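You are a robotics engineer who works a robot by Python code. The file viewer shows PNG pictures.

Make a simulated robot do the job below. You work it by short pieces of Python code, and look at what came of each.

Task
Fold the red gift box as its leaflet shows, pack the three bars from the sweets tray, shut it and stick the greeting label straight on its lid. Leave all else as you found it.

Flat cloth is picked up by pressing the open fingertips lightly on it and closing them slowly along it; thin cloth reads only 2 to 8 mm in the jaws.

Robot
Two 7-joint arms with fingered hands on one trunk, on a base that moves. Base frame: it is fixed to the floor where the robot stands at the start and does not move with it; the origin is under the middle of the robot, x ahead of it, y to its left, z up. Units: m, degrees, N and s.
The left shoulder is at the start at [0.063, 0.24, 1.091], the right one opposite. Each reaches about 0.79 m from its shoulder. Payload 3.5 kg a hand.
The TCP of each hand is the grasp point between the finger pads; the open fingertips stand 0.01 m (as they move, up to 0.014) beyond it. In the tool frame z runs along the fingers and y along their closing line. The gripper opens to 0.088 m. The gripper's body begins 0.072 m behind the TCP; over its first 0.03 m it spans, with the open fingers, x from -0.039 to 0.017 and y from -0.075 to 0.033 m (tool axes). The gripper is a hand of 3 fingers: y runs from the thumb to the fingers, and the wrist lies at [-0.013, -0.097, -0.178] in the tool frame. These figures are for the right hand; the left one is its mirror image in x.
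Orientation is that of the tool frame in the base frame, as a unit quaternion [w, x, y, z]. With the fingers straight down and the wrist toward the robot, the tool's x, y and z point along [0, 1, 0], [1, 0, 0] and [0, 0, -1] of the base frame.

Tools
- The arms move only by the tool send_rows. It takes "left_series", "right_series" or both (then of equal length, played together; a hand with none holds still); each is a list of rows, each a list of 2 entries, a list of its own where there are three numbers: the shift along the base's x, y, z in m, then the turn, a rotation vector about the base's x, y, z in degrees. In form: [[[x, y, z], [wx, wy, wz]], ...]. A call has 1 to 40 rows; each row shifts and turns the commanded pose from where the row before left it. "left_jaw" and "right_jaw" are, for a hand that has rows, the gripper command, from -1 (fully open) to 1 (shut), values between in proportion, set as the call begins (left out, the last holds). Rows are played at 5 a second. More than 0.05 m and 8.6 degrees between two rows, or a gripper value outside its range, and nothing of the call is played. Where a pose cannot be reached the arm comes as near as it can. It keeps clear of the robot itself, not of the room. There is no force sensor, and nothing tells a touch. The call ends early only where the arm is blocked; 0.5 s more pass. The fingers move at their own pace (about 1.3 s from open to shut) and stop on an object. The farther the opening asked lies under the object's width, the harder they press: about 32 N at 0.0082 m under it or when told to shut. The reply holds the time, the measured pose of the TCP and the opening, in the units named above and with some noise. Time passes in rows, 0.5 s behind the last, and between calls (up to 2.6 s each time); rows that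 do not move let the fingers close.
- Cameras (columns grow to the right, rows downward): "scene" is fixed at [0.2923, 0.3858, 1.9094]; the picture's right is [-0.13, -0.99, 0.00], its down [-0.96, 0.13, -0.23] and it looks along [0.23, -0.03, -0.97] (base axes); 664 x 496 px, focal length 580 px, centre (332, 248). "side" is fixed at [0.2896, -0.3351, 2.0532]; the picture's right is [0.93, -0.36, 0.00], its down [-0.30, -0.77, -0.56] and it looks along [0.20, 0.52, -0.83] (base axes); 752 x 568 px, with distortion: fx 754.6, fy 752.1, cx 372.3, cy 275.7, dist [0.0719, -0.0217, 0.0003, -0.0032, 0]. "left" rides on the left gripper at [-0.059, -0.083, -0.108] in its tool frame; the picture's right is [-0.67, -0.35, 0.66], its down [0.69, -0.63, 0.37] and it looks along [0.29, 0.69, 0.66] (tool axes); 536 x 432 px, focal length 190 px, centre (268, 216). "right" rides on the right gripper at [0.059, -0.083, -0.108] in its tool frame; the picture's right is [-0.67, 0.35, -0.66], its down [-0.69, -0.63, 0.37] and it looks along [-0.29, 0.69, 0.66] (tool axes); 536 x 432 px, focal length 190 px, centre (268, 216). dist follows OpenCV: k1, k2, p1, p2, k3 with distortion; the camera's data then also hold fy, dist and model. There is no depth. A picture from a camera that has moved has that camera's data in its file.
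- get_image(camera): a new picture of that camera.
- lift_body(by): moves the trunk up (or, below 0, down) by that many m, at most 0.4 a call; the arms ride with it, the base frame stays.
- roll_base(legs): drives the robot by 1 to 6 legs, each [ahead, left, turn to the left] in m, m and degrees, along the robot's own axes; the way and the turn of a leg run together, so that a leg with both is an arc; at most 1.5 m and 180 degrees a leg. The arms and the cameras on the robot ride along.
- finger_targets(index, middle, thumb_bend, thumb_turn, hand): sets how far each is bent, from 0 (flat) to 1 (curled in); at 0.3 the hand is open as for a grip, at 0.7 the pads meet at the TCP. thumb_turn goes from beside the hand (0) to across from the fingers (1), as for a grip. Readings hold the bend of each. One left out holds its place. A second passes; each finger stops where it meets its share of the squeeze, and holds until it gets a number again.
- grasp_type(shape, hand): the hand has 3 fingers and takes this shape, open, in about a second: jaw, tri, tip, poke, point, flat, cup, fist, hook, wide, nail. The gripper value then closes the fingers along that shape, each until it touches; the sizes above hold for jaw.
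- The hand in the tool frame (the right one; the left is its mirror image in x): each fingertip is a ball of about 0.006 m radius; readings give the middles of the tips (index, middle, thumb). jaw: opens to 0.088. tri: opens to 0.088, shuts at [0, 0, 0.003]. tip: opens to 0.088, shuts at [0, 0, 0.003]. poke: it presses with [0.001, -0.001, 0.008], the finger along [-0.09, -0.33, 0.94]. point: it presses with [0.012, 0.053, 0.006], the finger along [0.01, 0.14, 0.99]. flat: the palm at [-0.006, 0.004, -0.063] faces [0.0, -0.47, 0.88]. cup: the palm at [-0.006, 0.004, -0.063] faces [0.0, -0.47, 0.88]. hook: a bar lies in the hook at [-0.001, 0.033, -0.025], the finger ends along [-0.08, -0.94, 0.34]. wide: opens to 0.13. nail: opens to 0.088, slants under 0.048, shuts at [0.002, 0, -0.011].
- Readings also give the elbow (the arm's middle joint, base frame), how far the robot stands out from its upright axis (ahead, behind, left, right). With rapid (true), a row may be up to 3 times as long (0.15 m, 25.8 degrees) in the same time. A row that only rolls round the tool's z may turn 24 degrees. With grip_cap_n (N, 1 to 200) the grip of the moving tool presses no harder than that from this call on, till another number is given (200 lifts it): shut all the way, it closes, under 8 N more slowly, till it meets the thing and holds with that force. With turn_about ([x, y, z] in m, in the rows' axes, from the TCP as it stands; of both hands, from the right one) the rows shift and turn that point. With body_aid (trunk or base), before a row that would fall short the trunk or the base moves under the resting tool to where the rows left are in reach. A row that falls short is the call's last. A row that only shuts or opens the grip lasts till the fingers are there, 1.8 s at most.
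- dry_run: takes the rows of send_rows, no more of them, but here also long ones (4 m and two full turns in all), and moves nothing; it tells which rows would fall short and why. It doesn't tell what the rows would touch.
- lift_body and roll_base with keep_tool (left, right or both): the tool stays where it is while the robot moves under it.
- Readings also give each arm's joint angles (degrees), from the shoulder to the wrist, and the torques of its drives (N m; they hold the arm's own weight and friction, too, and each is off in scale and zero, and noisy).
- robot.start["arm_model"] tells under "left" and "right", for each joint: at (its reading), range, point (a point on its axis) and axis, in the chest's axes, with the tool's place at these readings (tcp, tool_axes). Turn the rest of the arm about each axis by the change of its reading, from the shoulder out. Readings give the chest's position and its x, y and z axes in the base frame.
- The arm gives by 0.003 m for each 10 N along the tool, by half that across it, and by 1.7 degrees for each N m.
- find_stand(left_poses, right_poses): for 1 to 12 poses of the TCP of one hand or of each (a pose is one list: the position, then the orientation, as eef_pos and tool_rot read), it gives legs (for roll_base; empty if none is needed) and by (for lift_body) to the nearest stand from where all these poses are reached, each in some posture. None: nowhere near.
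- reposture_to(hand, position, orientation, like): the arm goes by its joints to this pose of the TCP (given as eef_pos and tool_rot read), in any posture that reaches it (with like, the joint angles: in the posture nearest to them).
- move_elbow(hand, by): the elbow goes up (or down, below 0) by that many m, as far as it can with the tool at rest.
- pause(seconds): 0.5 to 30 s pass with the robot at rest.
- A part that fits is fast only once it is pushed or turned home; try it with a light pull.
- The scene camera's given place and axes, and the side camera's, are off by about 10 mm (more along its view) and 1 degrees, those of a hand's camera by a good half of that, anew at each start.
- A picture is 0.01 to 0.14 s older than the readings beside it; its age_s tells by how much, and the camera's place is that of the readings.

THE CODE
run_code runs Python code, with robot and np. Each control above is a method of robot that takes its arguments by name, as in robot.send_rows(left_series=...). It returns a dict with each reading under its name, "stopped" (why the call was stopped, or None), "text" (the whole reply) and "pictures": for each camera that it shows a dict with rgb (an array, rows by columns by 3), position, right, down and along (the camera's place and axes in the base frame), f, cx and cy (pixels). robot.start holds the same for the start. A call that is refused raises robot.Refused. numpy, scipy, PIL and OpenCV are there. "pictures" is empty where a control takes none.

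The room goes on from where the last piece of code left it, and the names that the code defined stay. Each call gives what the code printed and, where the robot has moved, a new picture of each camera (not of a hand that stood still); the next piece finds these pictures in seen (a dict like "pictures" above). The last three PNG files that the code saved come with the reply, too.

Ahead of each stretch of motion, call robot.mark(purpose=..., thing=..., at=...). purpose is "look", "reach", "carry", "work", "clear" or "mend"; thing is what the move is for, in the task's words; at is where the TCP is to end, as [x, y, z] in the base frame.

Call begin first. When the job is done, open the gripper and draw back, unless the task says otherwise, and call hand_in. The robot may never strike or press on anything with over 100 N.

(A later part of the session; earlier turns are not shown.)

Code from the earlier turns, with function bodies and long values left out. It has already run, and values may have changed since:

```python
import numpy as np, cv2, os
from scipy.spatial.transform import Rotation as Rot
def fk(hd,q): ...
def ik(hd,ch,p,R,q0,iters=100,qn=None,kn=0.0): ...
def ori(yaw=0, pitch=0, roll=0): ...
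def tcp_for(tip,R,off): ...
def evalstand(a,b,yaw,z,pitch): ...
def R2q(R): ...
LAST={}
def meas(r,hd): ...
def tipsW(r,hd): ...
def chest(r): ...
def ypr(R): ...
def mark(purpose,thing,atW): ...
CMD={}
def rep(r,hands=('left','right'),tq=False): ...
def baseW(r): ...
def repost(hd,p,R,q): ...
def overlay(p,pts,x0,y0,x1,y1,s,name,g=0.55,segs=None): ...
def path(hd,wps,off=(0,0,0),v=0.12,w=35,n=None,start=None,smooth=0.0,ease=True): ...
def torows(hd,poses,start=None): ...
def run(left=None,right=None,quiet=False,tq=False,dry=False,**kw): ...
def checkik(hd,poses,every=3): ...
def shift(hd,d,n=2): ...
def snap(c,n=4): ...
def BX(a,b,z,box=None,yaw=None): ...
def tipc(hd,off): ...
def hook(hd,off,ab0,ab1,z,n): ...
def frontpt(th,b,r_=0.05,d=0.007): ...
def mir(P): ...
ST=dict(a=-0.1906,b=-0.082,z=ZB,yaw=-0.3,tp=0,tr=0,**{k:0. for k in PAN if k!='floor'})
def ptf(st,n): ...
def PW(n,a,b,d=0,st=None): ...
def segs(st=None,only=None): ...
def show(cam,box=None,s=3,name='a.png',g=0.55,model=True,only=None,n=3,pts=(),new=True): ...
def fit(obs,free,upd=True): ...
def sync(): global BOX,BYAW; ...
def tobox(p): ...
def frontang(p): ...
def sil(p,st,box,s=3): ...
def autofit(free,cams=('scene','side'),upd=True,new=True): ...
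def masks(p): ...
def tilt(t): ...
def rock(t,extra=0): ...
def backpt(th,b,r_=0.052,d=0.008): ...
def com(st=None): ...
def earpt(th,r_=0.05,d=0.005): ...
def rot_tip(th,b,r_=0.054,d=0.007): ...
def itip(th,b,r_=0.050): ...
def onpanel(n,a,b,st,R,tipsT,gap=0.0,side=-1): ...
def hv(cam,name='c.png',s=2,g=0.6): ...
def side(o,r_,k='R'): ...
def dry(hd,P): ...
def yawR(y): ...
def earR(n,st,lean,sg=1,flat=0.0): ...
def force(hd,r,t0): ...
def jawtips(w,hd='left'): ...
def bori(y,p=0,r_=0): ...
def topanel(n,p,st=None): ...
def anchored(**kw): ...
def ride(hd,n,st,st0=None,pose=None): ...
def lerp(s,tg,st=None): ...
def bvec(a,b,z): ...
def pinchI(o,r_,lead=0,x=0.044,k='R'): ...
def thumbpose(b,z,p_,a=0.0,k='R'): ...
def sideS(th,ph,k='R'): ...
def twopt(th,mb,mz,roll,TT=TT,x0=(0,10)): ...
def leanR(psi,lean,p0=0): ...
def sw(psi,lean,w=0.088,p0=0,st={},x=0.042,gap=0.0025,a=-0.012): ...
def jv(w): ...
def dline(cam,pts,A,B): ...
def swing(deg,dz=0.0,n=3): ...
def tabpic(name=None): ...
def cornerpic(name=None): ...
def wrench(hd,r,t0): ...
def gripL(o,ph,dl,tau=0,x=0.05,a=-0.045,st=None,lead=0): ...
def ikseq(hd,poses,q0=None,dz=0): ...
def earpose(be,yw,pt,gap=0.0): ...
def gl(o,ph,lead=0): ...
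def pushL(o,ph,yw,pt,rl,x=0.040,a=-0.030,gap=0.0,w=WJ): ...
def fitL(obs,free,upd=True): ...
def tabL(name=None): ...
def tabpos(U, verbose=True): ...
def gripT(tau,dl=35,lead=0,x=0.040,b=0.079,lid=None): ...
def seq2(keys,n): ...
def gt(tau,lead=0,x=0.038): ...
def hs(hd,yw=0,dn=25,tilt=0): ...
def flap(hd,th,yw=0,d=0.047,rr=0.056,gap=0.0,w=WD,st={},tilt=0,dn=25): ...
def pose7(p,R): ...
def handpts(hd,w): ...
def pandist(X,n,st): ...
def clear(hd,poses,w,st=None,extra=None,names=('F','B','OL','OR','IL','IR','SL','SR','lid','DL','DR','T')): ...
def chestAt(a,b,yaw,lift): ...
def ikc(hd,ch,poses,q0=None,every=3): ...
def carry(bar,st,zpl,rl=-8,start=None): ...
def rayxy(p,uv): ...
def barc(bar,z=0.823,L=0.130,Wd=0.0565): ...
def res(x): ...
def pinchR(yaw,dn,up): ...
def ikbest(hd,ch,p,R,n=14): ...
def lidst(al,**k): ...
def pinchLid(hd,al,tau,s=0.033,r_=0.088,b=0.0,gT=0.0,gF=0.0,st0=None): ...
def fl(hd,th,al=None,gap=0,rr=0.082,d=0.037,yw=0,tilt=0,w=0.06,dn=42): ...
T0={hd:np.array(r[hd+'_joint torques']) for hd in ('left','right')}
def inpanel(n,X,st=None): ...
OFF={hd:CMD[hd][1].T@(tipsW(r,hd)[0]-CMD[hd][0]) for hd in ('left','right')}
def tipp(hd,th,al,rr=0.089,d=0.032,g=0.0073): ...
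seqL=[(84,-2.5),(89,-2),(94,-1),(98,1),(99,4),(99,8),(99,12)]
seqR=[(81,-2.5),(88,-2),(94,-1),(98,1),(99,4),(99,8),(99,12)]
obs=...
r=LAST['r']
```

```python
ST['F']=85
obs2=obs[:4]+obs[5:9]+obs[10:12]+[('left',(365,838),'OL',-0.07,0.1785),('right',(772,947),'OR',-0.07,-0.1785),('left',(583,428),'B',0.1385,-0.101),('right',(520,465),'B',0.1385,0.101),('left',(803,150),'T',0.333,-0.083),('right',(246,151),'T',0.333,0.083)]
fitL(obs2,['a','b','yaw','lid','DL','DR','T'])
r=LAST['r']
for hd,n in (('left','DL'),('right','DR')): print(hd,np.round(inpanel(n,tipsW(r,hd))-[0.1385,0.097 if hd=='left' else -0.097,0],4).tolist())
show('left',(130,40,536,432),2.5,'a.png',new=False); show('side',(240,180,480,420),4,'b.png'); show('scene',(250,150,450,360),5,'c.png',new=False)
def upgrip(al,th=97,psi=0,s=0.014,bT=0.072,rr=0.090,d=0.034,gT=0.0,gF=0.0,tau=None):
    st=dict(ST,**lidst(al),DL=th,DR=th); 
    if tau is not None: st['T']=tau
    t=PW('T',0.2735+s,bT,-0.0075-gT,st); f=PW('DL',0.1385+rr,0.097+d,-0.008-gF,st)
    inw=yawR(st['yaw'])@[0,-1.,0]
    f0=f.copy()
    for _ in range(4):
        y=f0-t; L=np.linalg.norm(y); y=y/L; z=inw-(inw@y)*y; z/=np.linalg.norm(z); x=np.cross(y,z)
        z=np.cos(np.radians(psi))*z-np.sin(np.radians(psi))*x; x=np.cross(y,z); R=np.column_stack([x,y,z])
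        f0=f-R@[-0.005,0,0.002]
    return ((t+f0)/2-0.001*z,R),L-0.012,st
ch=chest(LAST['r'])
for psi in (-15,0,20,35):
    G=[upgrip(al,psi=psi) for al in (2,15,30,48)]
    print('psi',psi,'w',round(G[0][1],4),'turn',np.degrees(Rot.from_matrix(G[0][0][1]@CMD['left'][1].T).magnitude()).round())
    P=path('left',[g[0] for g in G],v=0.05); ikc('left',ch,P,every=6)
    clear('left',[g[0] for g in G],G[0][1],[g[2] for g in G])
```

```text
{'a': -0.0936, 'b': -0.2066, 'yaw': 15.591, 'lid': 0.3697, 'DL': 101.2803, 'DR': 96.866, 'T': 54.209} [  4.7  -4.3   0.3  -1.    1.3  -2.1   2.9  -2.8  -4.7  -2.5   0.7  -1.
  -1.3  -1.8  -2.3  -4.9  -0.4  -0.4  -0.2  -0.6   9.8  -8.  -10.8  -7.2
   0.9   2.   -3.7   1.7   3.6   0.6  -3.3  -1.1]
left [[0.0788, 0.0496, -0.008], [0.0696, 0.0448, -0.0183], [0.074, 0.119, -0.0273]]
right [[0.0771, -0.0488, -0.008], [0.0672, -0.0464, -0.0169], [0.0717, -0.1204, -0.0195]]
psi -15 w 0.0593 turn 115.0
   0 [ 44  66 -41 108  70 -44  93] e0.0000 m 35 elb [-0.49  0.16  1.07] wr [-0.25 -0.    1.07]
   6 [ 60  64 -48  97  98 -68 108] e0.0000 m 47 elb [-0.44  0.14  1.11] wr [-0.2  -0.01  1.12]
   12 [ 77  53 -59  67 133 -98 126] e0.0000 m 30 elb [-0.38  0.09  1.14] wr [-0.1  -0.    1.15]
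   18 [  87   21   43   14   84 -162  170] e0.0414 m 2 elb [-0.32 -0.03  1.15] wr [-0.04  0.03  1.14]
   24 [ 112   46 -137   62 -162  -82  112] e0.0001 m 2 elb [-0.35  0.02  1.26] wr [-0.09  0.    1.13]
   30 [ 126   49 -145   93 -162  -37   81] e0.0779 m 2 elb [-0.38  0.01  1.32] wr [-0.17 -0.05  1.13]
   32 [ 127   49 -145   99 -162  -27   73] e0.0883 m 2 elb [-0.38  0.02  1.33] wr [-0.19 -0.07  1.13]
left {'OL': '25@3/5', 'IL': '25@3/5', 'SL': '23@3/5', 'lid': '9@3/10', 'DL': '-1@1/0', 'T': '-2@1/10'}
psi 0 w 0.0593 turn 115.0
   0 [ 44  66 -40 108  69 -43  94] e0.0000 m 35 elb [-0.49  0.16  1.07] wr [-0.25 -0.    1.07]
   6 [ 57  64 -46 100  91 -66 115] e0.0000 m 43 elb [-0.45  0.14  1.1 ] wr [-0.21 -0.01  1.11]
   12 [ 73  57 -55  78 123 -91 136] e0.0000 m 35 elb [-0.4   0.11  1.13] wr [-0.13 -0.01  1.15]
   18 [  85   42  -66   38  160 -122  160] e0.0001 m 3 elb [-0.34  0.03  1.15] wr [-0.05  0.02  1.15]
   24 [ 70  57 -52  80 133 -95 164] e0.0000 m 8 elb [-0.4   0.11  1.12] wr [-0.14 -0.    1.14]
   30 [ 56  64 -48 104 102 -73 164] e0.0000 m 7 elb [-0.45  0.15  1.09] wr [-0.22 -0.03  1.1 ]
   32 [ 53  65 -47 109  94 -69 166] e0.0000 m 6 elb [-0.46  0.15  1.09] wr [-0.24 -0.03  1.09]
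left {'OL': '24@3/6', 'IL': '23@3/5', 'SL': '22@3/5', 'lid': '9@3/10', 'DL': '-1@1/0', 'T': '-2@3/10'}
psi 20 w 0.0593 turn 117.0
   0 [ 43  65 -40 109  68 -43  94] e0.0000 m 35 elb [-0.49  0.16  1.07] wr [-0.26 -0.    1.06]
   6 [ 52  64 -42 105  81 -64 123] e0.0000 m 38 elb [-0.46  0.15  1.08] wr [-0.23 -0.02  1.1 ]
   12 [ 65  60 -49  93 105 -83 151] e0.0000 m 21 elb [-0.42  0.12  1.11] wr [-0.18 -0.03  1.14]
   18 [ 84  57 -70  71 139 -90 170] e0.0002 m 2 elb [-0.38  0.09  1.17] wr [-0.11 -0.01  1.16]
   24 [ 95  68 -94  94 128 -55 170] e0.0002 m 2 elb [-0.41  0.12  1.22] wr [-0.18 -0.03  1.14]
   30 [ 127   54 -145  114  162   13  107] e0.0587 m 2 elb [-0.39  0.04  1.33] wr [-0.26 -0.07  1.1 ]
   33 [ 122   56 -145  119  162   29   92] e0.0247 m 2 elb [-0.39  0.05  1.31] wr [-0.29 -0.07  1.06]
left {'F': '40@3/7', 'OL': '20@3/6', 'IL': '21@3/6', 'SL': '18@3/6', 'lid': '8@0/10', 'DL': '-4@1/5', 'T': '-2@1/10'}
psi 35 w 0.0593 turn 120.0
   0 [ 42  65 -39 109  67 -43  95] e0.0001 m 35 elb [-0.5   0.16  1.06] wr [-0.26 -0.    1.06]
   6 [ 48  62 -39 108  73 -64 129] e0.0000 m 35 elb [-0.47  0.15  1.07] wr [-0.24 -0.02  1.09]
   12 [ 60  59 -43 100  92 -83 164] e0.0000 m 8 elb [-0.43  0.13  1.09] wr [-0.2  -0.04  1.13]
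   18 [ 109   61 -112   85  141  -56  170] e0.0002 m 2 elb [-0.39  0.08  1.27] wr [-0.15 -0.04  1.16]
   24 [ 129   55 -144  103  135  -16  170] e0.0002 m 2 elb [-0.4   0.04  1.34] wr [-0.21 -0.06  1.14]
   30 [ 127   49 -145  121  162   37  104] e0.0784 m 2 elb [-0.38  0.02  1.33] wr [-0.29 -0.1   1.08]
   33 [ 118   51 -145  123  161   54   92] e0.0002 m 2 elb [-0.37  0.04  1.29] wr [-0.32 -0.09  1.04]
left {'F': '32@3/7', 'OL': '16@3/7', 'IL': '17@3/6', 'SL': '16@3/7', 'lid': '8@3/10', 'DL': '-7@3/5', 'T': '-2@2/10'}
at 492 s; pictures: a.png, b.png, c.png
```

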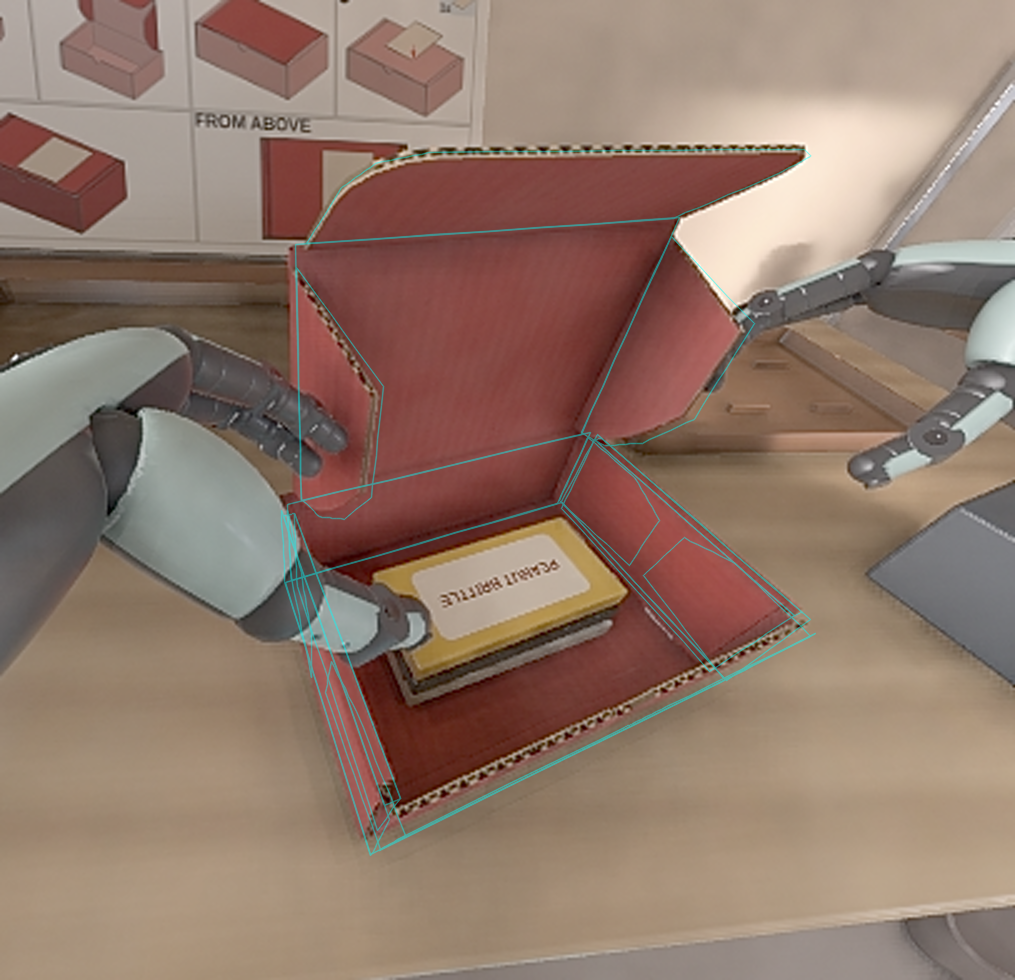

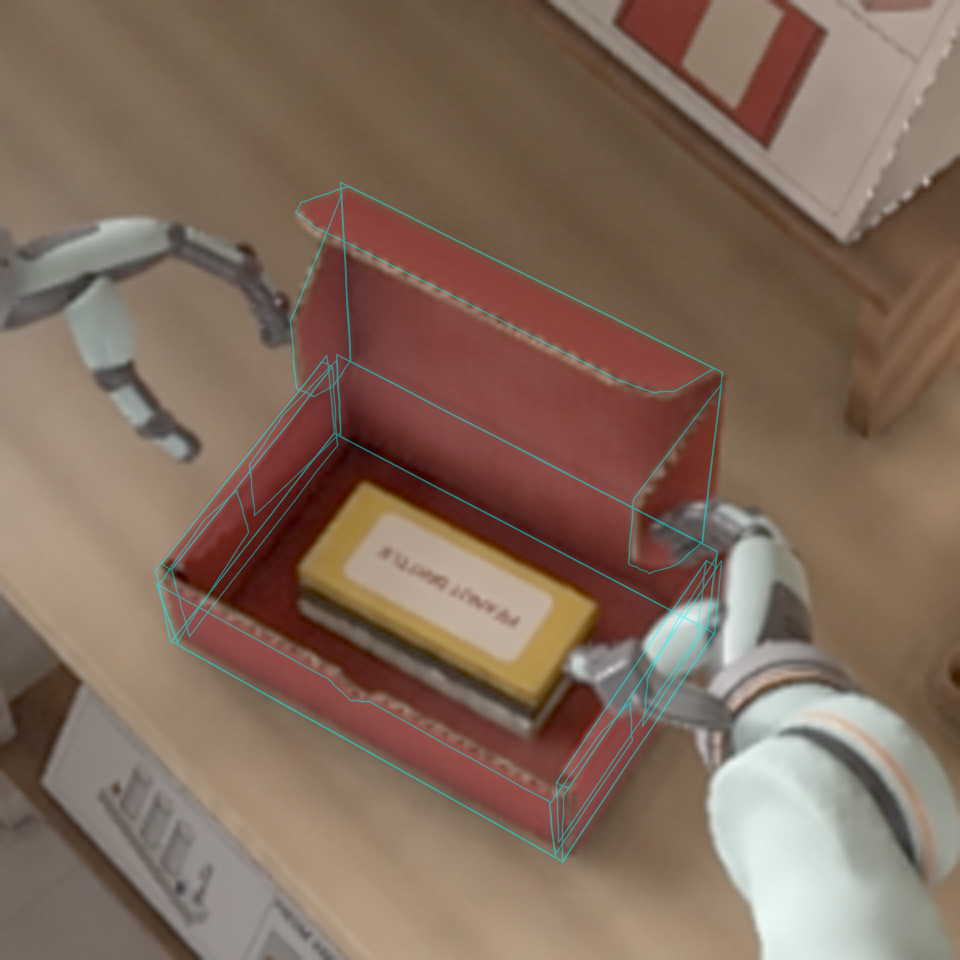

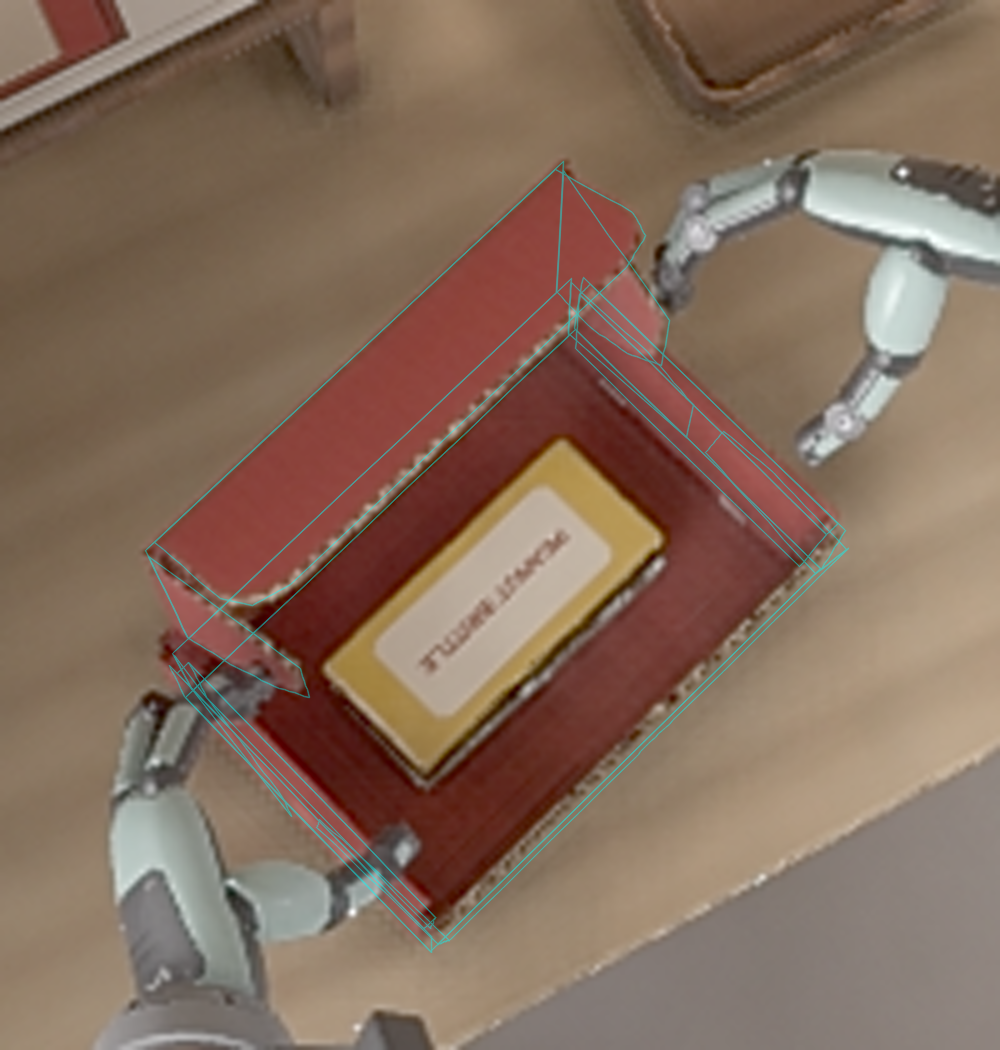

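```python
ST.update(a=-0.0885,b=-0.2058,yaw=15.4,F=85); sync()
fitL(obs[:4]+obs[5:9]+obs[10:12]+obs2[-2:],['lid','DL','DR','T','b'])
r=LAST['r']
for hd,n in (('left','DL'),('right','DR')): print(hd,np.round(inpanel(n,tipsW(r,hd))-[0.1385,0.097 if hd=='left' else -0.097,0],4).tolist())
def pgrip(hd,al,th=96,psi=0,s=0.016,bT=0.055,rr=0.088,d=0.034,gT=0.0,gF=0.0,tau=None,w=None):
    sg=1 if hd=='left' else -1; n='DL' if sg>0 else 'DR'
    st=dict(ST,**lidst(al),**{n:th})
    if tau is not None: st['T']=tau
    f=PW('T',0.2735+s,sg*bT,-0.0075-gT,st); t=PW(n,0.1385+rr,sg*(0.097+d),-0.008-gF,st)
    inw=yawR(st['yaw'])@[0,-sg,0.]
    f0=f.copy()
    for _ in range(4):
        y=f0-t; L=np.linalg.norm(y); y=y/L; z=inw-(inw@y)*y; z/=np.linalg.norm(z); x=np.cross(y,z)
        z=np.cos(np.radians(psi))*z+sg*np.sin(np.radians(psi))*x; x=np.cross(y,z); R=np.column_stack([x,y,z])
        f0=f-R@[-0.005*sg,0,0.002]
    return ((t+f0)/2-0.001*z,R),L-0.012,st
for hd in ('left','right'):
  for bT,psi in ((0.07,0),(0.05,0),(0.05,-20),(0.05,20)):
    G=[pgrip(hd,al,psi=psi,bT=bT) for al in (0,15,30,45)]
    print(hd,'bT',bT,'psi',psi,'w',round(G[0][1],4),'turn',np.degrees(Rot.from_matrix(G[0][0][1]@CMD[hd][1].T).magnitude()).round(),ypr(G[0][0][1]))
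    P=path(hd,[g[0] for g in G],v=0.05); ikc(hd,ch,P,every=9)
    clear(hd,[g[0] for g in G],G[0][1],[g[2] for g in G])
```

```text
{'lid': 2.611, 'DL': 101.71, 'DR': 95.8277, 'T': 52.136, 'b': -0.2043} [ 2.9 -2.7  0.  -1.   0.4 -2.3  1.3 -1.5 -2.3 -1.5  0.6 -1.2 -2.  -1.9
 -1.3 -3.2 -0.6 -0.1 -0.7 -0.6  3.2  0.7 -3.4 -1.2]
left [[0.0808, 0.0523, -0.0081], [0.0714, 0.0478, -0.0184], [0.0787, 0.1218, -0.0277]]
right [[0.079, -0.051, -0.0082], [0.069, -0.0491, -0.0171], [0.0764, -0.1229, -0.0186]]
left bT 0.07 psi 0 w 0.0628 turn 70.0 [-74.6  66.7 -27.2]
   0 [ 42  66 -40 107  68 -35  84] e0.0000 m 36 elb [-0.5   0.16  1.06] wr [-0.26  0.01  1.05]
   9 [ 40  37 -12  69 146 -62 -27] e0.0001 m 18 elb [-0.45  0.07  0.97] wr [-0.17  0.08  0.98]
   18 [ 43  28  -2  56 160 -97 -59] e0.0000 m 4 elb [-0.43  0.03  0.96] wr [-0.15  0.08  0.95]
   24 [  38   25    2   61  158 -103  -73] e0.0001 m 5 elb [-0.46  0.02  0.94] wr [-0.17  0.07  0.93]
left {'OL': '32@3/10', 'IL': '31@3/10', 'SL': '29@3/10', 'lid': '2@1/5', 'DL': '-2@0/10', 'T': '-1@2/0'}
left bT 0.05 psi 0 w 0.0732 turn 71.0 [-74.6  54.2 -27.2]
   0 [ 43  66 -40 107  69 -36  83] e0.0000 m 36 elb [-0.5   0.16  1.07] wr [-0.25  0.01  1.06]
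   9 [ 46  41 -19  66 145 -66 -22] e0.0001 m 18 elb [-0.43  0.08  1.  ] wr [-0.15  0.07  1.01]
   18 [ 45  34 -10  63 152 -88 -55] e0.0000 m 11 elb [-0.43  0.05  0.98] wr [-0.15  0.07  0.99]
   24 [ 36  31  -6  74 147 -87 -72] e0.0001 m 17 elb [-0.47  0.05  0.94] wr [-0.18  0.06  0.97]
left {'OL': '32@3/10', 'IL': '30@3/10', 'SL': '29@3/10', 'lid': '2@1/5', 'DL': '-2@1/10', 'T': '-1@1/0'}
left bT 0.05 psi -20 w 0.0732 turn 78.0 [-94.9  64.1 -38.1]
   0 [ 43  66 -41 107  71 -35  82] e0.0001 m 37 elb [-0.5   0.16  1.07] wr [-0.25  0.01  1.06]
   9 [ 50  38 -20  54 155 -79 -14] e0.0001 m 8 elb [-0.42  0.06  1.01] wr [-0.13  0.08  0.99]
   18 [  74   26   -1    6  162 -136  -36] e0.0046 m 2 elb [-0.34 -0.02  1.09] wr [-0.08  0.07  0.99]
   25 [  95   41 -145   52   20  113    3] e0.0000 m 2 elb [-0.34  0.03  1.17] wr [-0.12  0.06  0.98]
left {'OL': '31@3/10', 'IL': '30@3/10', 'SL': '29@3/10', 'lid': '-1@3/5', 'DL': '-2@2/10', 'T': '-2@3/5'}
left bT 0.05 psi 20 w 0.0732 turn 69.0 [-57.7  49.4 -14.1]
   0 [ 42  66 -40 108  67 -37  85] e0.0000 m 36 elb [-0.5   0.16  1.06] wr [-0.26  0.    1.06]
   9 [ 42  48 -23  82 130 -43 -25] e0.0001 m 33 elb [-0.46  0.11  1.  ] wr [-0.18  0.05  1.03]
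   18 [ 32  34  -7  84 137 -61 -70] e0.0000 m 27 elb [-0.49  0.06  0.94] wr [-0.21  0.05  0.99]
   24 [ 25  26  -1  87 138 -68 -91] e0.0002 m 26 elb [-0.52  0.04  0.9 ] wr [-0.24  0.04  0.94]
left {'OL': '32@3/10', 'IL': '31@3/10', 'SL': '29@3/10', 'lid': '5@2/5', 'DL': '-2@1/10', 'T': '-1@2/0'}
right bT 0.07 psi 0 w 0.0628 turn 70.0 [105.4  66.7  27.2]
   0 [ 59  40 -46  85  89 -43  55] e0.0000 m 59 elb [-0.32 -0.68  1.03] wr [-0.12 -0.47  1.05]
   9 [ 74  13 -17  14 153 -89 -37] e0.0034 m 10 elb [-0.29 -0.53  1.07] wr [-0.02 -0.49  0.98]
   18 [  68   11   -7   21  160 -115  -60] e0.0338 m 3 elb [-0.3  -0.53  1.04] wr [-0.03 -0.48  0.96]
   24 [  66   10   -4   21  160 -124  -76] e0.0197 m 3 elb [-0.31 -0.54  1.02] wr [-0.04 -0.49  0.94]
right {'OR': '32@3/10', 'IR': '30@3/10', 'SR': '29@3/10', 'lid': '2@1/5', 'DR': '-2@2/10', 'T': '-1@2/0'}
right bT 0.05 psi 0 w 0.0732 turn 71.0 [105.4  54.2  27.2]
   0 [ 60  40 -46  84  90 -44  55] e0.0000 m 59 elb [-0.32 -0.68  1.03] wr [-0.12 -0.47  1.05]
   9 [ 82  12 -32   4 162 -95 -36] e0.0163 m 2 elb [-0.28 -0.51  1.1 ] wr [-0.01 -0.47  1.01]
   18 [  80   11  -20    4  162 -115  -66] e0.0203 m 2 elb [-0.28 -0.51  1.09] wr [-0.02 -0.47  1.  ]
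   24 [ 168   74   53    4  157 -129 -170] e1.3740 m 2 elb [-0.52 -0.77  1.4 ] wr [-0.44 -0.94  1.62]
right {'OR': '32@3/10', 'IR': '30@3/10', 'SR': '29@3/10', 'lid': '2@1/5', 'DR': '-2@2/10', 'T': '-1@1/0'}
right bT 0.05 psi -20 w 0.0732 turn 77.0 [125.7  64.1  38.1]
   0 [ 60  40 -46  84  91 -44  54] e0.0000 m 60 elb [-0.32 -0.68  1.03] wr [-0.12 -0.47  1.05]
   9 [ 73  15 -30  21 160 -96 -18] e0.0461 m 4 elb [-0.29 -0.54  1.06] wr [-0.02 -0.47  0.99]
   18 [  74   11  -12   21  161 -131  -31] e0.0866 m 3 elb [-0.29 -0.52  1.06] wr [-0.02 -0.45  1.01]
   25 [  73   12  -19   21  161 -129  -57] e0.0437 m 3 elb [-0.29 -0.53  1.06] wr [-0.02 -0.46  0.99]
right {'OR': '31@3/10', 'IR': '30@3/10', 'SR': '29@3/10', 'lid': '-1@3/5', 'DR': '-2@2/10', 'T': '-2@3/5'}
right bT 0.05 psi 20 w 0.0732 turn 69.0 [88.5 49.4 14.1]
   0 [ 60  40 -47  85  87 -44  56] e0.0000 m 58 elb [-0.32 -0.68  1.04] wr [-0.13 -0.47  1.06]
   9 [ 63  19 -22  49 130 -66 -32] e0.0001 m 33 elb [-0.31 -0.58  1.02] wr [-0.04 -0.47  1.03]
   18 [ 56  17 -16  54 142 -78 -75] e0.0000 m 21 elb [-0.33 -0.58  0.98] wr [-0.06 -0.48  0.99]
   24 [ 47  14 -12  60 143 -82 -94] e0.0002 m 21 elb [-0.36 -0.58  0.95] wr [-0.09 -0.49  0.94]
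right {'OR': '32@3/10', 'IR': '30@3/10', 'SR': '29@3/10', 'lid': '5@2/5', 'DR': '-2@3/10', 'T': '-1@2/0'}
at 492 s; pictures: none, as the robot has not moved
```

```python
for s_,d_,bT,psi,rr in ((0.026,0.028,0.072,0,0.088),(0.026,0.028,0.072,-10,0.088),(0.026,0.028,0.08,-5,0.088),(0.026,0.028,0.055,-8,0.088)):
    G=[upgrip(al,psi=psi,s=s_,d=d_,bT=bT,rr=rr,tau=t) for al,t in ((0,53),(15,62),(30,66),(46,70))]
    print((s_,d_,bT,psi),'w',[round(g[1],4) for g in G],'turn',np.degrees(Rot.from_matrix(G[0][0][1]@CMD['left'][1].T).magnitude()).round())
    P=path('left',[g[0] for g in G],v=0.05); ikc('left',ch,P,every=4)
    clear('left',[g[0] for g in G],G[0][1],[g[2] for g in G])
```

```text
(0.026, 0.028, 0.072, 0) w [np.float64(0.0636), np.float64(0.0605), np.float64(0.0591), np.float64(0.0577)] turn 103.0
   0 [ 44  66 -40 108  69 -43  94] e0.0000 m 35 elb [-0.49  0.16  1.07] wr [-0.25 -0.    1.07]
   4 [ 51  65 -43 104  81 -57 108] e0.0000 m 39 elb [-0.47  0.15  1.08] wr [-0.23 -0.01  1.09]
   8 [ 61  62 -47  95  99 -71 123] e0.0000 m 48 elb [-0.44  0.14  1.1 ] wr [-0.19 -0.01  1.12]
   12 [ 71  58 -53  80 119 -86 137] e0.0000 m 34 elb [-0.4   0.11  1.13] wr [-0.14 -0.    1.15]
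   16 [  79   51  -59   59  141 -103  152] e0.0000 m 19 elb [-0.37  0.07  1.14] wr [-0.09  0.01  1.16]
   20 [ 75  57 -58  75 133 -91 157] e0.0000 m 14 elb [-0.39  0.1   1.14] wr [-0.12  0.    1.15]
   24 [ 66  65 -56  98 109 -71 160] e0.0000 m 12 elb [-0.43  0.14  1.13] wr [-0.2  -0.02  1.13]
   28 [ 58  68 -55 111  83 -60 167] e0.0000 m 4 elb [-0.46  0.16  1.11] wr [-0.25 -0.04  1.09]
   31 [ 46  65 -45 116  68 -62 170] e0.0002 m 2 elb [-0.48  0.16  1.07] wr [-0.28 -0.04  1.06]
left {'OL': '24@3/5', 'IL': '23@3/5', 'SL': '22@3/5', 'lid': '20@0/10', 'DL': '-1@0/0', 'T': '-2@0/10'}
(0.026, 0.028, 0.072, -10) w [np.float64(0.0636), np.float64(0.0605), np.float64(0.0591), np.float64(0.0577)] turn 103.0
   0 [ 44  66 -40 108  70 -43  93] e0.0000 m 35 elb [-0.49  0.16  1.07] wr [-0.25 -0.    1.07]
   4 [ 53  65 -44 103  85 -58 105] e0.0000 m 41 elb [-0.46  0.15  1.09] wr [-0.22 -0.01  1.1 ]
   8 [ 64  62 -49  92 105 -74 117] e0.0000 m 52 elb [-0.43  0.13  1.11] wr [-0.18 -0.01  1.13]
   12 [ 74  55 -56  73 127 -92 130] e0.0000 m 37 elb [-0.39  0.1   1.13] wr [-0.12  0.    1.15]
   16 [  84   44  -63   43  152 -115  145] e0.0001 m 12 elb [-0.35  0.04  1.15] wr [-0.06  0.02  1.15]
   20 [  80   53  -62   63  144 -101  148] e0.0000 m 20 elb [-0.37  0.08  1.15] wr [-0.1   0.01  1.15]
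   24 [ 71  63 -60  90 121 -79 149] e0.0000 m 22 elb [-0.42  0.13  1.14] wr [-0.17 -0.01  1.13]
   28 [ 64  68 -59 105  97 -65 155] e0.0000 m 17 elb [-0.45  0.15  1.13] wr [-0.22 -0.03  1.1 ]
   31 [ 59  69 -58 112  81 -59 160] e0.0000 m 11 elb [-0.46  0.16  1.12] wr [-0.25 -0.04  1.08]
left {'OL': '25@3/5', 'IL': '25@3/5', 'SL': '23@3/5', 'lid': '20@0/10', 'DL': '-1@0/0', 'T': '-2@0/10'}
(0.026, 0.028, 0.08, -5) w [np.float64(0.0608), np.float64(0.0577), np.float64(0.0562), np.float64(0.0547)] turn 104.0
   0 [ 44  66 -40 108  70 -43  93] e0.0000 m 35 elb [-0.49  0.16  1.07] wr [-0.25 -0.    1.07]
   4 [ 52  65 -43 103  85 -56 104] e0.0000 m 40 elb [-0.47  0.15  1.09] wr [-0.23 -0.    1.09]
   8 [ 61  63 -48  93 104 -70 117] e0.0000 m 51 elb [-0.44  0.14  1.11] wr [-0.18  0.    1.12]
   12 [ 71  58 -53  76 125 -86 130] e0.0000 m 38 elb [-0.4   0.11  1.13] wr [-0.13  0.01  1.14]
   16 [  79   50  -59   53  148 -105  145] e0.0000 m 15 elb [-0.37  0.07  1.14] wr [-0.08  0.03  1.14]
   20 [ 74  57 -58  69 141 -92 147] e0.0000 m 22 elb [-0.39  0.1   1.13] wr [-0.12  0.02  1.14]
   24 [ 65  65 -55  93 119 -70 146] e0.0000 m 25 elb [-0.44  0.14  1.12] wr [-0.18  0.    1.12]
   28 [ 57  69 -54 106  95 -55 150] e0.0000 m 22 elb [-0.47  0.16  1.11] wr [-0.24 -0.01  1.09]
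   31 [ 52  70 -53 112  78 -49 155] e0.0000 m 17 elb [-0.48  0.16  1.1 ] wr [-0.26 -0.02  1.06]
left {'OL': '24@3/5', 'IL': '24@3/5', 'SL': '22@3/5', 'lid': '20@0/10', 'DL': '-1@0/0', 'T': '-2@0/10'}
(0.026, 0.028, 0.055, -8) w [np.float64(0.0717), np.float64(0.069), np.float64(0.0677), np.float64(0.0664)] turn 102.0
   0 [ 44  66 -40 108  69 -44  94] e0.0000 m 35 elb [-0.49  0.16  1.07] wr [-0.25 -0.    1.07]
   4 [ 53  64 -44 104  81 -61 109] e0.0000 m 39 elb [-0.46  0.15  1.09] wr [-0.23 -0.02  1.1 ]
   8 [ 65  61 -50  93 100 -79 124] e0.0000 m 47 elb [-0.42  0.13  1.11] wr [-0.18 -0.03  1.14]
   12 [ 77  54 -57  74 122 -97 139] e0.0000 m 33 elb [-0.38  0.09  1.14] wr [-0.12 -0.03  1.16]
   16 [  88   41  -65   42  147 -120  152] e0.0001 m 16 elb [-0.34  0.02  1.16] wr [-0.05 -0.02  1.17]
   20 [  84   50  -66   64  139 -106  159] e0.0000 m 12 elb [-0.36  0.06  1.16] wr [-0.09 -0.03  1.17]
   24 [ 77  60 -64  92 115 -87 165] e0.0000 m 7 elb [-0.4   0.11  1.15] wr [-0.17 -0.06  1.15]
   28 [ 77  66 -72 108  92 -71 170] e0.0192 m 2 elb [-0.42  0.13  1.16] wr [-0.23 -0.08  1.12]
   31 [  39   37  -20  113   75 -113  170] e0.0002 m 2 elb [-0.46  0.07  0.96] wr [-0.26 -0.09  1.09]
left {'OL': '25@3/5', 'IL': '25@3/5', 'SL': '24@3/5', 'lid': '20@0/10', 'DL': '-1@0/0', 'T': '-2@0/10'}
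at 492 s; pictures: none, as the robot has not moved
```

```python
def thR(ph,be,chi):
    ph,be,chi=np.radians([ph,be,chi])
    t=np.array([-np.cos(ph)*np.cos(be),-np.sin(be),np.sin(ph)*np.cos(be)]); y=-t
    inw=np.array([0,-1.,0]); z=inw-(inw@y)*y; z/=np.linalg.norm(z); x=np.cross(y,z)
    z=np.cos(chi)*z+np.sin(chi)*x; return yawR(ST['yaw'])@np.column_stack([np.cross(y,z),y,z])
print(np.degrees(Rot.from_matrix(thR(0,0,42)@CMD['left'][1].T).magnitude()))
WL=0.072
def lf(R,rr,d,al,th=98,g=0.0005): return onpanel('DL',0.1385+rr,0.097+d,dict(lidst(al),DL=th),R,jawtips(WL,'left')[0],gap=g)
al0=ST['lid']-2.5
keys=[(0,0,42,0.080,0.046,100),(20,-3,36,0.088,0.040,99),(45,-6,28,0.094,0.037,98),(72,-5,18,0.096,0.036,98),(92,3,11,0.096,0.036,98),(99,15,10,0.092,0.036,98)]
K=np.array(keys); u=np.r_[0,np.cumsum([np.degrees(Rot.from_matrix(thR(*K[i+1,:3])@thR(*K[i,:3]).T).magnitude()) for i in range(len(K)-1)])]
N=17; PL=[]
for t in np.linspace(0,u[-1],N+1)[1:]:
    k=[np.interp(t,u,K[:,j]) for j in range(6)]; PL.append(lf(thR(*k[:3]),k[3],k[4],al0,k[5]))
print(u[-1],np.round(PL[0][0]-CMD['left'][0],4))
clear('left',PL,WL,dict(ST,DL=98))
for x in ikseq('left',PL)[::2]: print(x)
th=[inpanel('T',p+R@jawtips(WL,'left')[1])[0]-[0.2735,0,0] for p,R in PL]; print(np.round(th[-8:],4))
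dry('left',PL)
```

```text
0.11154504130673817
114.45389192045684 [-0.0019  0.0005  0.011 ]
left {'lid': '22@8/1', 'DL': '-2@0/0', 'T': '7@16/10'}
(array([ 47,  68, -42, 107,  80, -41,  86]), np.float64(0.0), 37, array([-0.49,  0.16,  1.08]), array([-0.25,  0.01,  1.08]))
(array([ 53,  68, -45,  98, 106, -48,  78]), np.float64(0.0), 45, array([-0.47,  0.16,  1.1 ]), array([-0.22,  0.03,  1.09]))
(array([ 56,  66, -45,  89, 124, -58,  78]), np.float64(0.0), 40, array([-0.46,  0.15,  1.1 ]), array([-0.19,  0.05,  1.1 ]))
(array([ 60,  63, -47,  80, 137, -69,  82]), np.float64(0.0), 26, array([-0.44,  0.14,  1.1 ]), array([-0.16,  0.07,  1.1 ]))
(array([ 63,  61, -49,  73, 146, -76,  91]), np.float64(0.0), 17, array([-0.43,  0.13,  1.11]), array([-0.15,  0.08,  1.1 ]))
(array([ 66,  59, -52,  66, 154, -83, 100]), np.float64(0.0), 9, array([-0.42,  0.12,  1.11]), array([-0.13,  0.08,  1.1 ]))
(array([ 70,  57, -57,  61, 159, -88, 113]), np.float64(0.0), 5, array([-0.4 ,  0.11,  1.12]), array([-0.12,  0.08,  1.1 ]))
(array([ 75,  54, -60,  54, 162, -96, 128]), np.float64(0.0002), 2, array([-0.38,  0.09,  1.13]), array([-0.1 ,  0.08,  1.11]))
(array([  82,   48,  -66,   45,  162, -108,  141]), np.float64(0.0002), 2, array([-0.36,  0.06,  1.15]), array([-0.07,  0.05,  1.14]))
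[[ 0.0801  0.1121  0.0172]
 [ 0.0759  0.1117  0.009 ]
 [ 0.0709  0.11    0.0015]
 [ 0.0654  0.1064 -0.0052]
 [ 0.0591  0.1028 -0.0111]
 [ 0.0522  0.0989 -0.016 ]
 [ 0.0464  0.0903 -0.0165]
 [ 0.0401  0.0818 -0.0159]]
every row is in reach
left fingertips at the last pose, as now bent (base frame): [[0.482, 0.435, 0.968], [0.469, 0.43, 0.97], [0.496, 0.426, 1.038]]
at 492 s; pictures: scene, side
```

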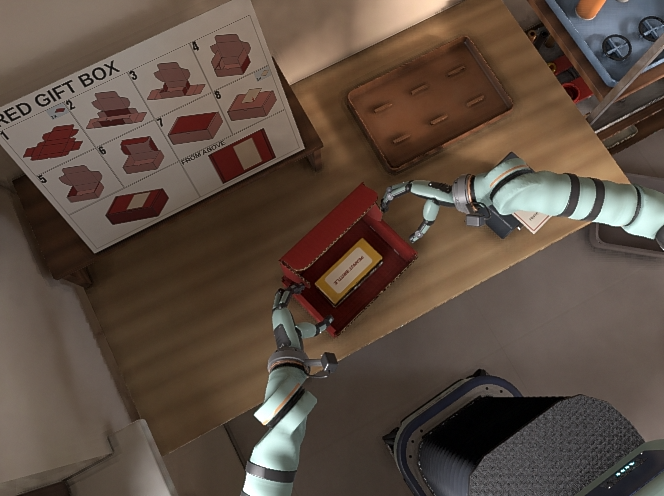

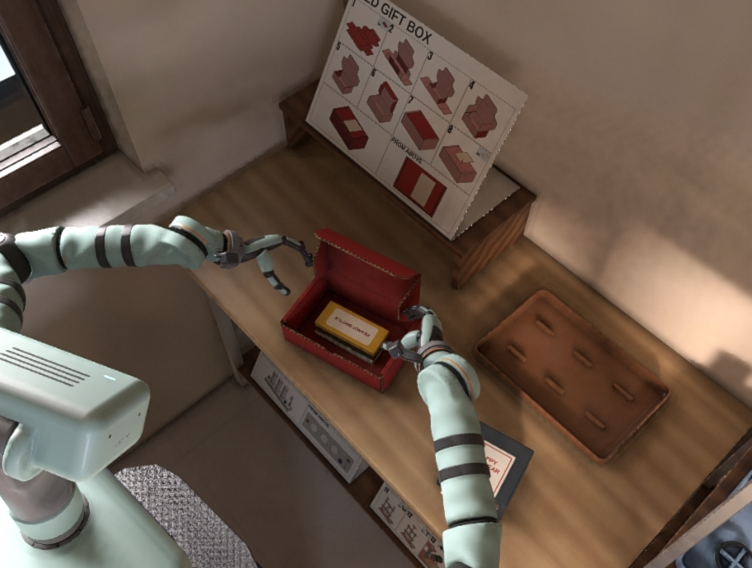

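```python
keys=[(0,0,42,0.078,0.046,100),(20,-2,32,0.086,0.040,99),(45,-4,18,0.092,0.036,98),(72,-3,5,0.096,0.034,98),(91,4,0,0.097,0.033,98),(98,16,2,0.092,0.033,98)]
K=np.array(keys); u=np.r_[0,np.cumsum([np.degrees(Rot.from_matrix(thR(*K[i+1,:3])@thR(*K[i,:3]).T).magnitude()) for i in range(len(K)-1)])]
N=17; PL=[]
for t in np.linspace(0,u[-1],N+1)[1:]:
    k=[np.interp(t,u,K[:,j]) for j in range(6)]; PL.append(lf(thR(*k[:3]),k[3],k[4],al0,k[5]))
clear('left',PL,WL,dict(ST,DL=98))
for x in ikseq('left',PL)[::2]: print(x)
th=[inpanel('T',p+R@jawtips(WL,'left')[1])[0]-[0.2735,0,0] for p,R in PL]; print(np.round(th[-7:],4))
OFF['right']=CMD['right'][1].T@(tipsW(LAST['r'],'right')[0]-CMD['right'][0])
PR=path('right',[tipp('right',97,al0,rr=0.086,d=0.034,g=0.0078)],n=8); print(np.round(PR[-1][0]-CMD['right'][0],4))
mark('mend','lid of the box',PL[-1][0])
r=run(left=PL,right=PR,left_jaw=jv(WL))
ST.update(DL=98,DR=97)
show('left',(130,40,536,432),2.5,'a.png'); show('right',(0,60,350,410),3,'b.png'); show('side',(240,160,480,420),4,'c.png')
```

```text
left {'lid': '21@14/0', 'DL': '-2@0/0', 'T': '8@16/10'}
(array([ 45,  68, -42, 107,  79, -40,  87]), np.float64(0.0), 37, array([-0.49,  0.16,  1.08]), array([-0.25,  0.01,  1.07]))
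(array([ 50,  68, -44,  99, 103, -43,  79]), np.float64(0.0), 44, array([-0.48,  0.16,  1.09]), array([-0.22,  0.03,  1.08]))
(array([ 52,  66, -43,  93, 119, -50,  79]), np.float64(0.0), 44, array([-0.47,  0.16,  1.09]), array([-0.21,  0.05,  1.09]))
(array([ 53,  65, -43,  87, 131, -56,  84]), np.float64(0.0), 33, array([-0.46,  0.15,  1.09]), array([-0.19,  0.06,  1.08]))
(array([ 56,  64, -45,  83, 138, -60,  93]), np.float64(0.0), 25, array([-0.45,  0.15,  1.09]), array([-0.18,  0.07,  1.09]))
(array([ 59,  64, -48,  80, 144, -63, 105]), np.float64(0.0), 20, array([-0.45,  0.14,  1.1 ]), array([-0.17,  0.07,  1.09]))
(array([ 64,  64, -54,  76, 148, -68, 119]), np.float64(0.0), 16, array([-0.43,  0.14,  1.12]), array([-0.15,  0.07,  1.1 ]))
(array([ 71,  61, -60,  70, 151, -77, 133]), np.float64(0.0), 12, array([-0.41,  0.12,  1.13]), array([-0.13,  0.07,  1.12]))
(array([ 81,  55, -68,  59, 154, -93, 144]), np.float64(0.0), 10, array([-0.38,  0.09,  1.16]), array([-0.09,  0.04,  1.15]))
[[ 0.0761  0.1083  0.0112]
 [ 0.0714  0.1077  0.0028]
 [ 0.0656  0.1042 -0.0049]
 [ 0.059   0.1007 -0.0118]
 [ 0.0518  0.097  -0.0177]
 [ 0.0456  0.0885 -0.0178]
 [ 0.039   0.0802 -0.0168]]
[0.0164 0.0039 0.007 ]
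L t496.1 p[-0.068  -0.1017  1.004 ] ypr[103.7 -74.1   8.5] w0.0716 err[0.6 0.8 0.6] 0.3deg
   q [ 80  56 -65  61 152 -93 146] elb [-0.38  0.09  1.16] bend [0.37, 0.37, 0.38, 0.98] tips [[-0.071, -0.0935, 0.962], [-0.0849, -0.0965, 0.9633], [-0.0599, -0.1138, 1.0437]]
R t496.1 p[-0.0579 -0.3051  0.9571] ypr[15.6  0.  47.6] w0.0586 err[-0.8 -1.4  1.4] 0.4deg
   q [ 62  40 -47  84  88 -47  61] elb [-0.32 -0.68  1.05] bend [0.43, 0.43, 0.43, 0.99] tips [[-0.025, -0.2907, 0.9588], [-0.0222, -0.2987, 0.9483], [-0.0947, -0.3127, 0.9554]]
at 496 s; pictures: scene, right, left, side, a.png, b.png, c.png
```

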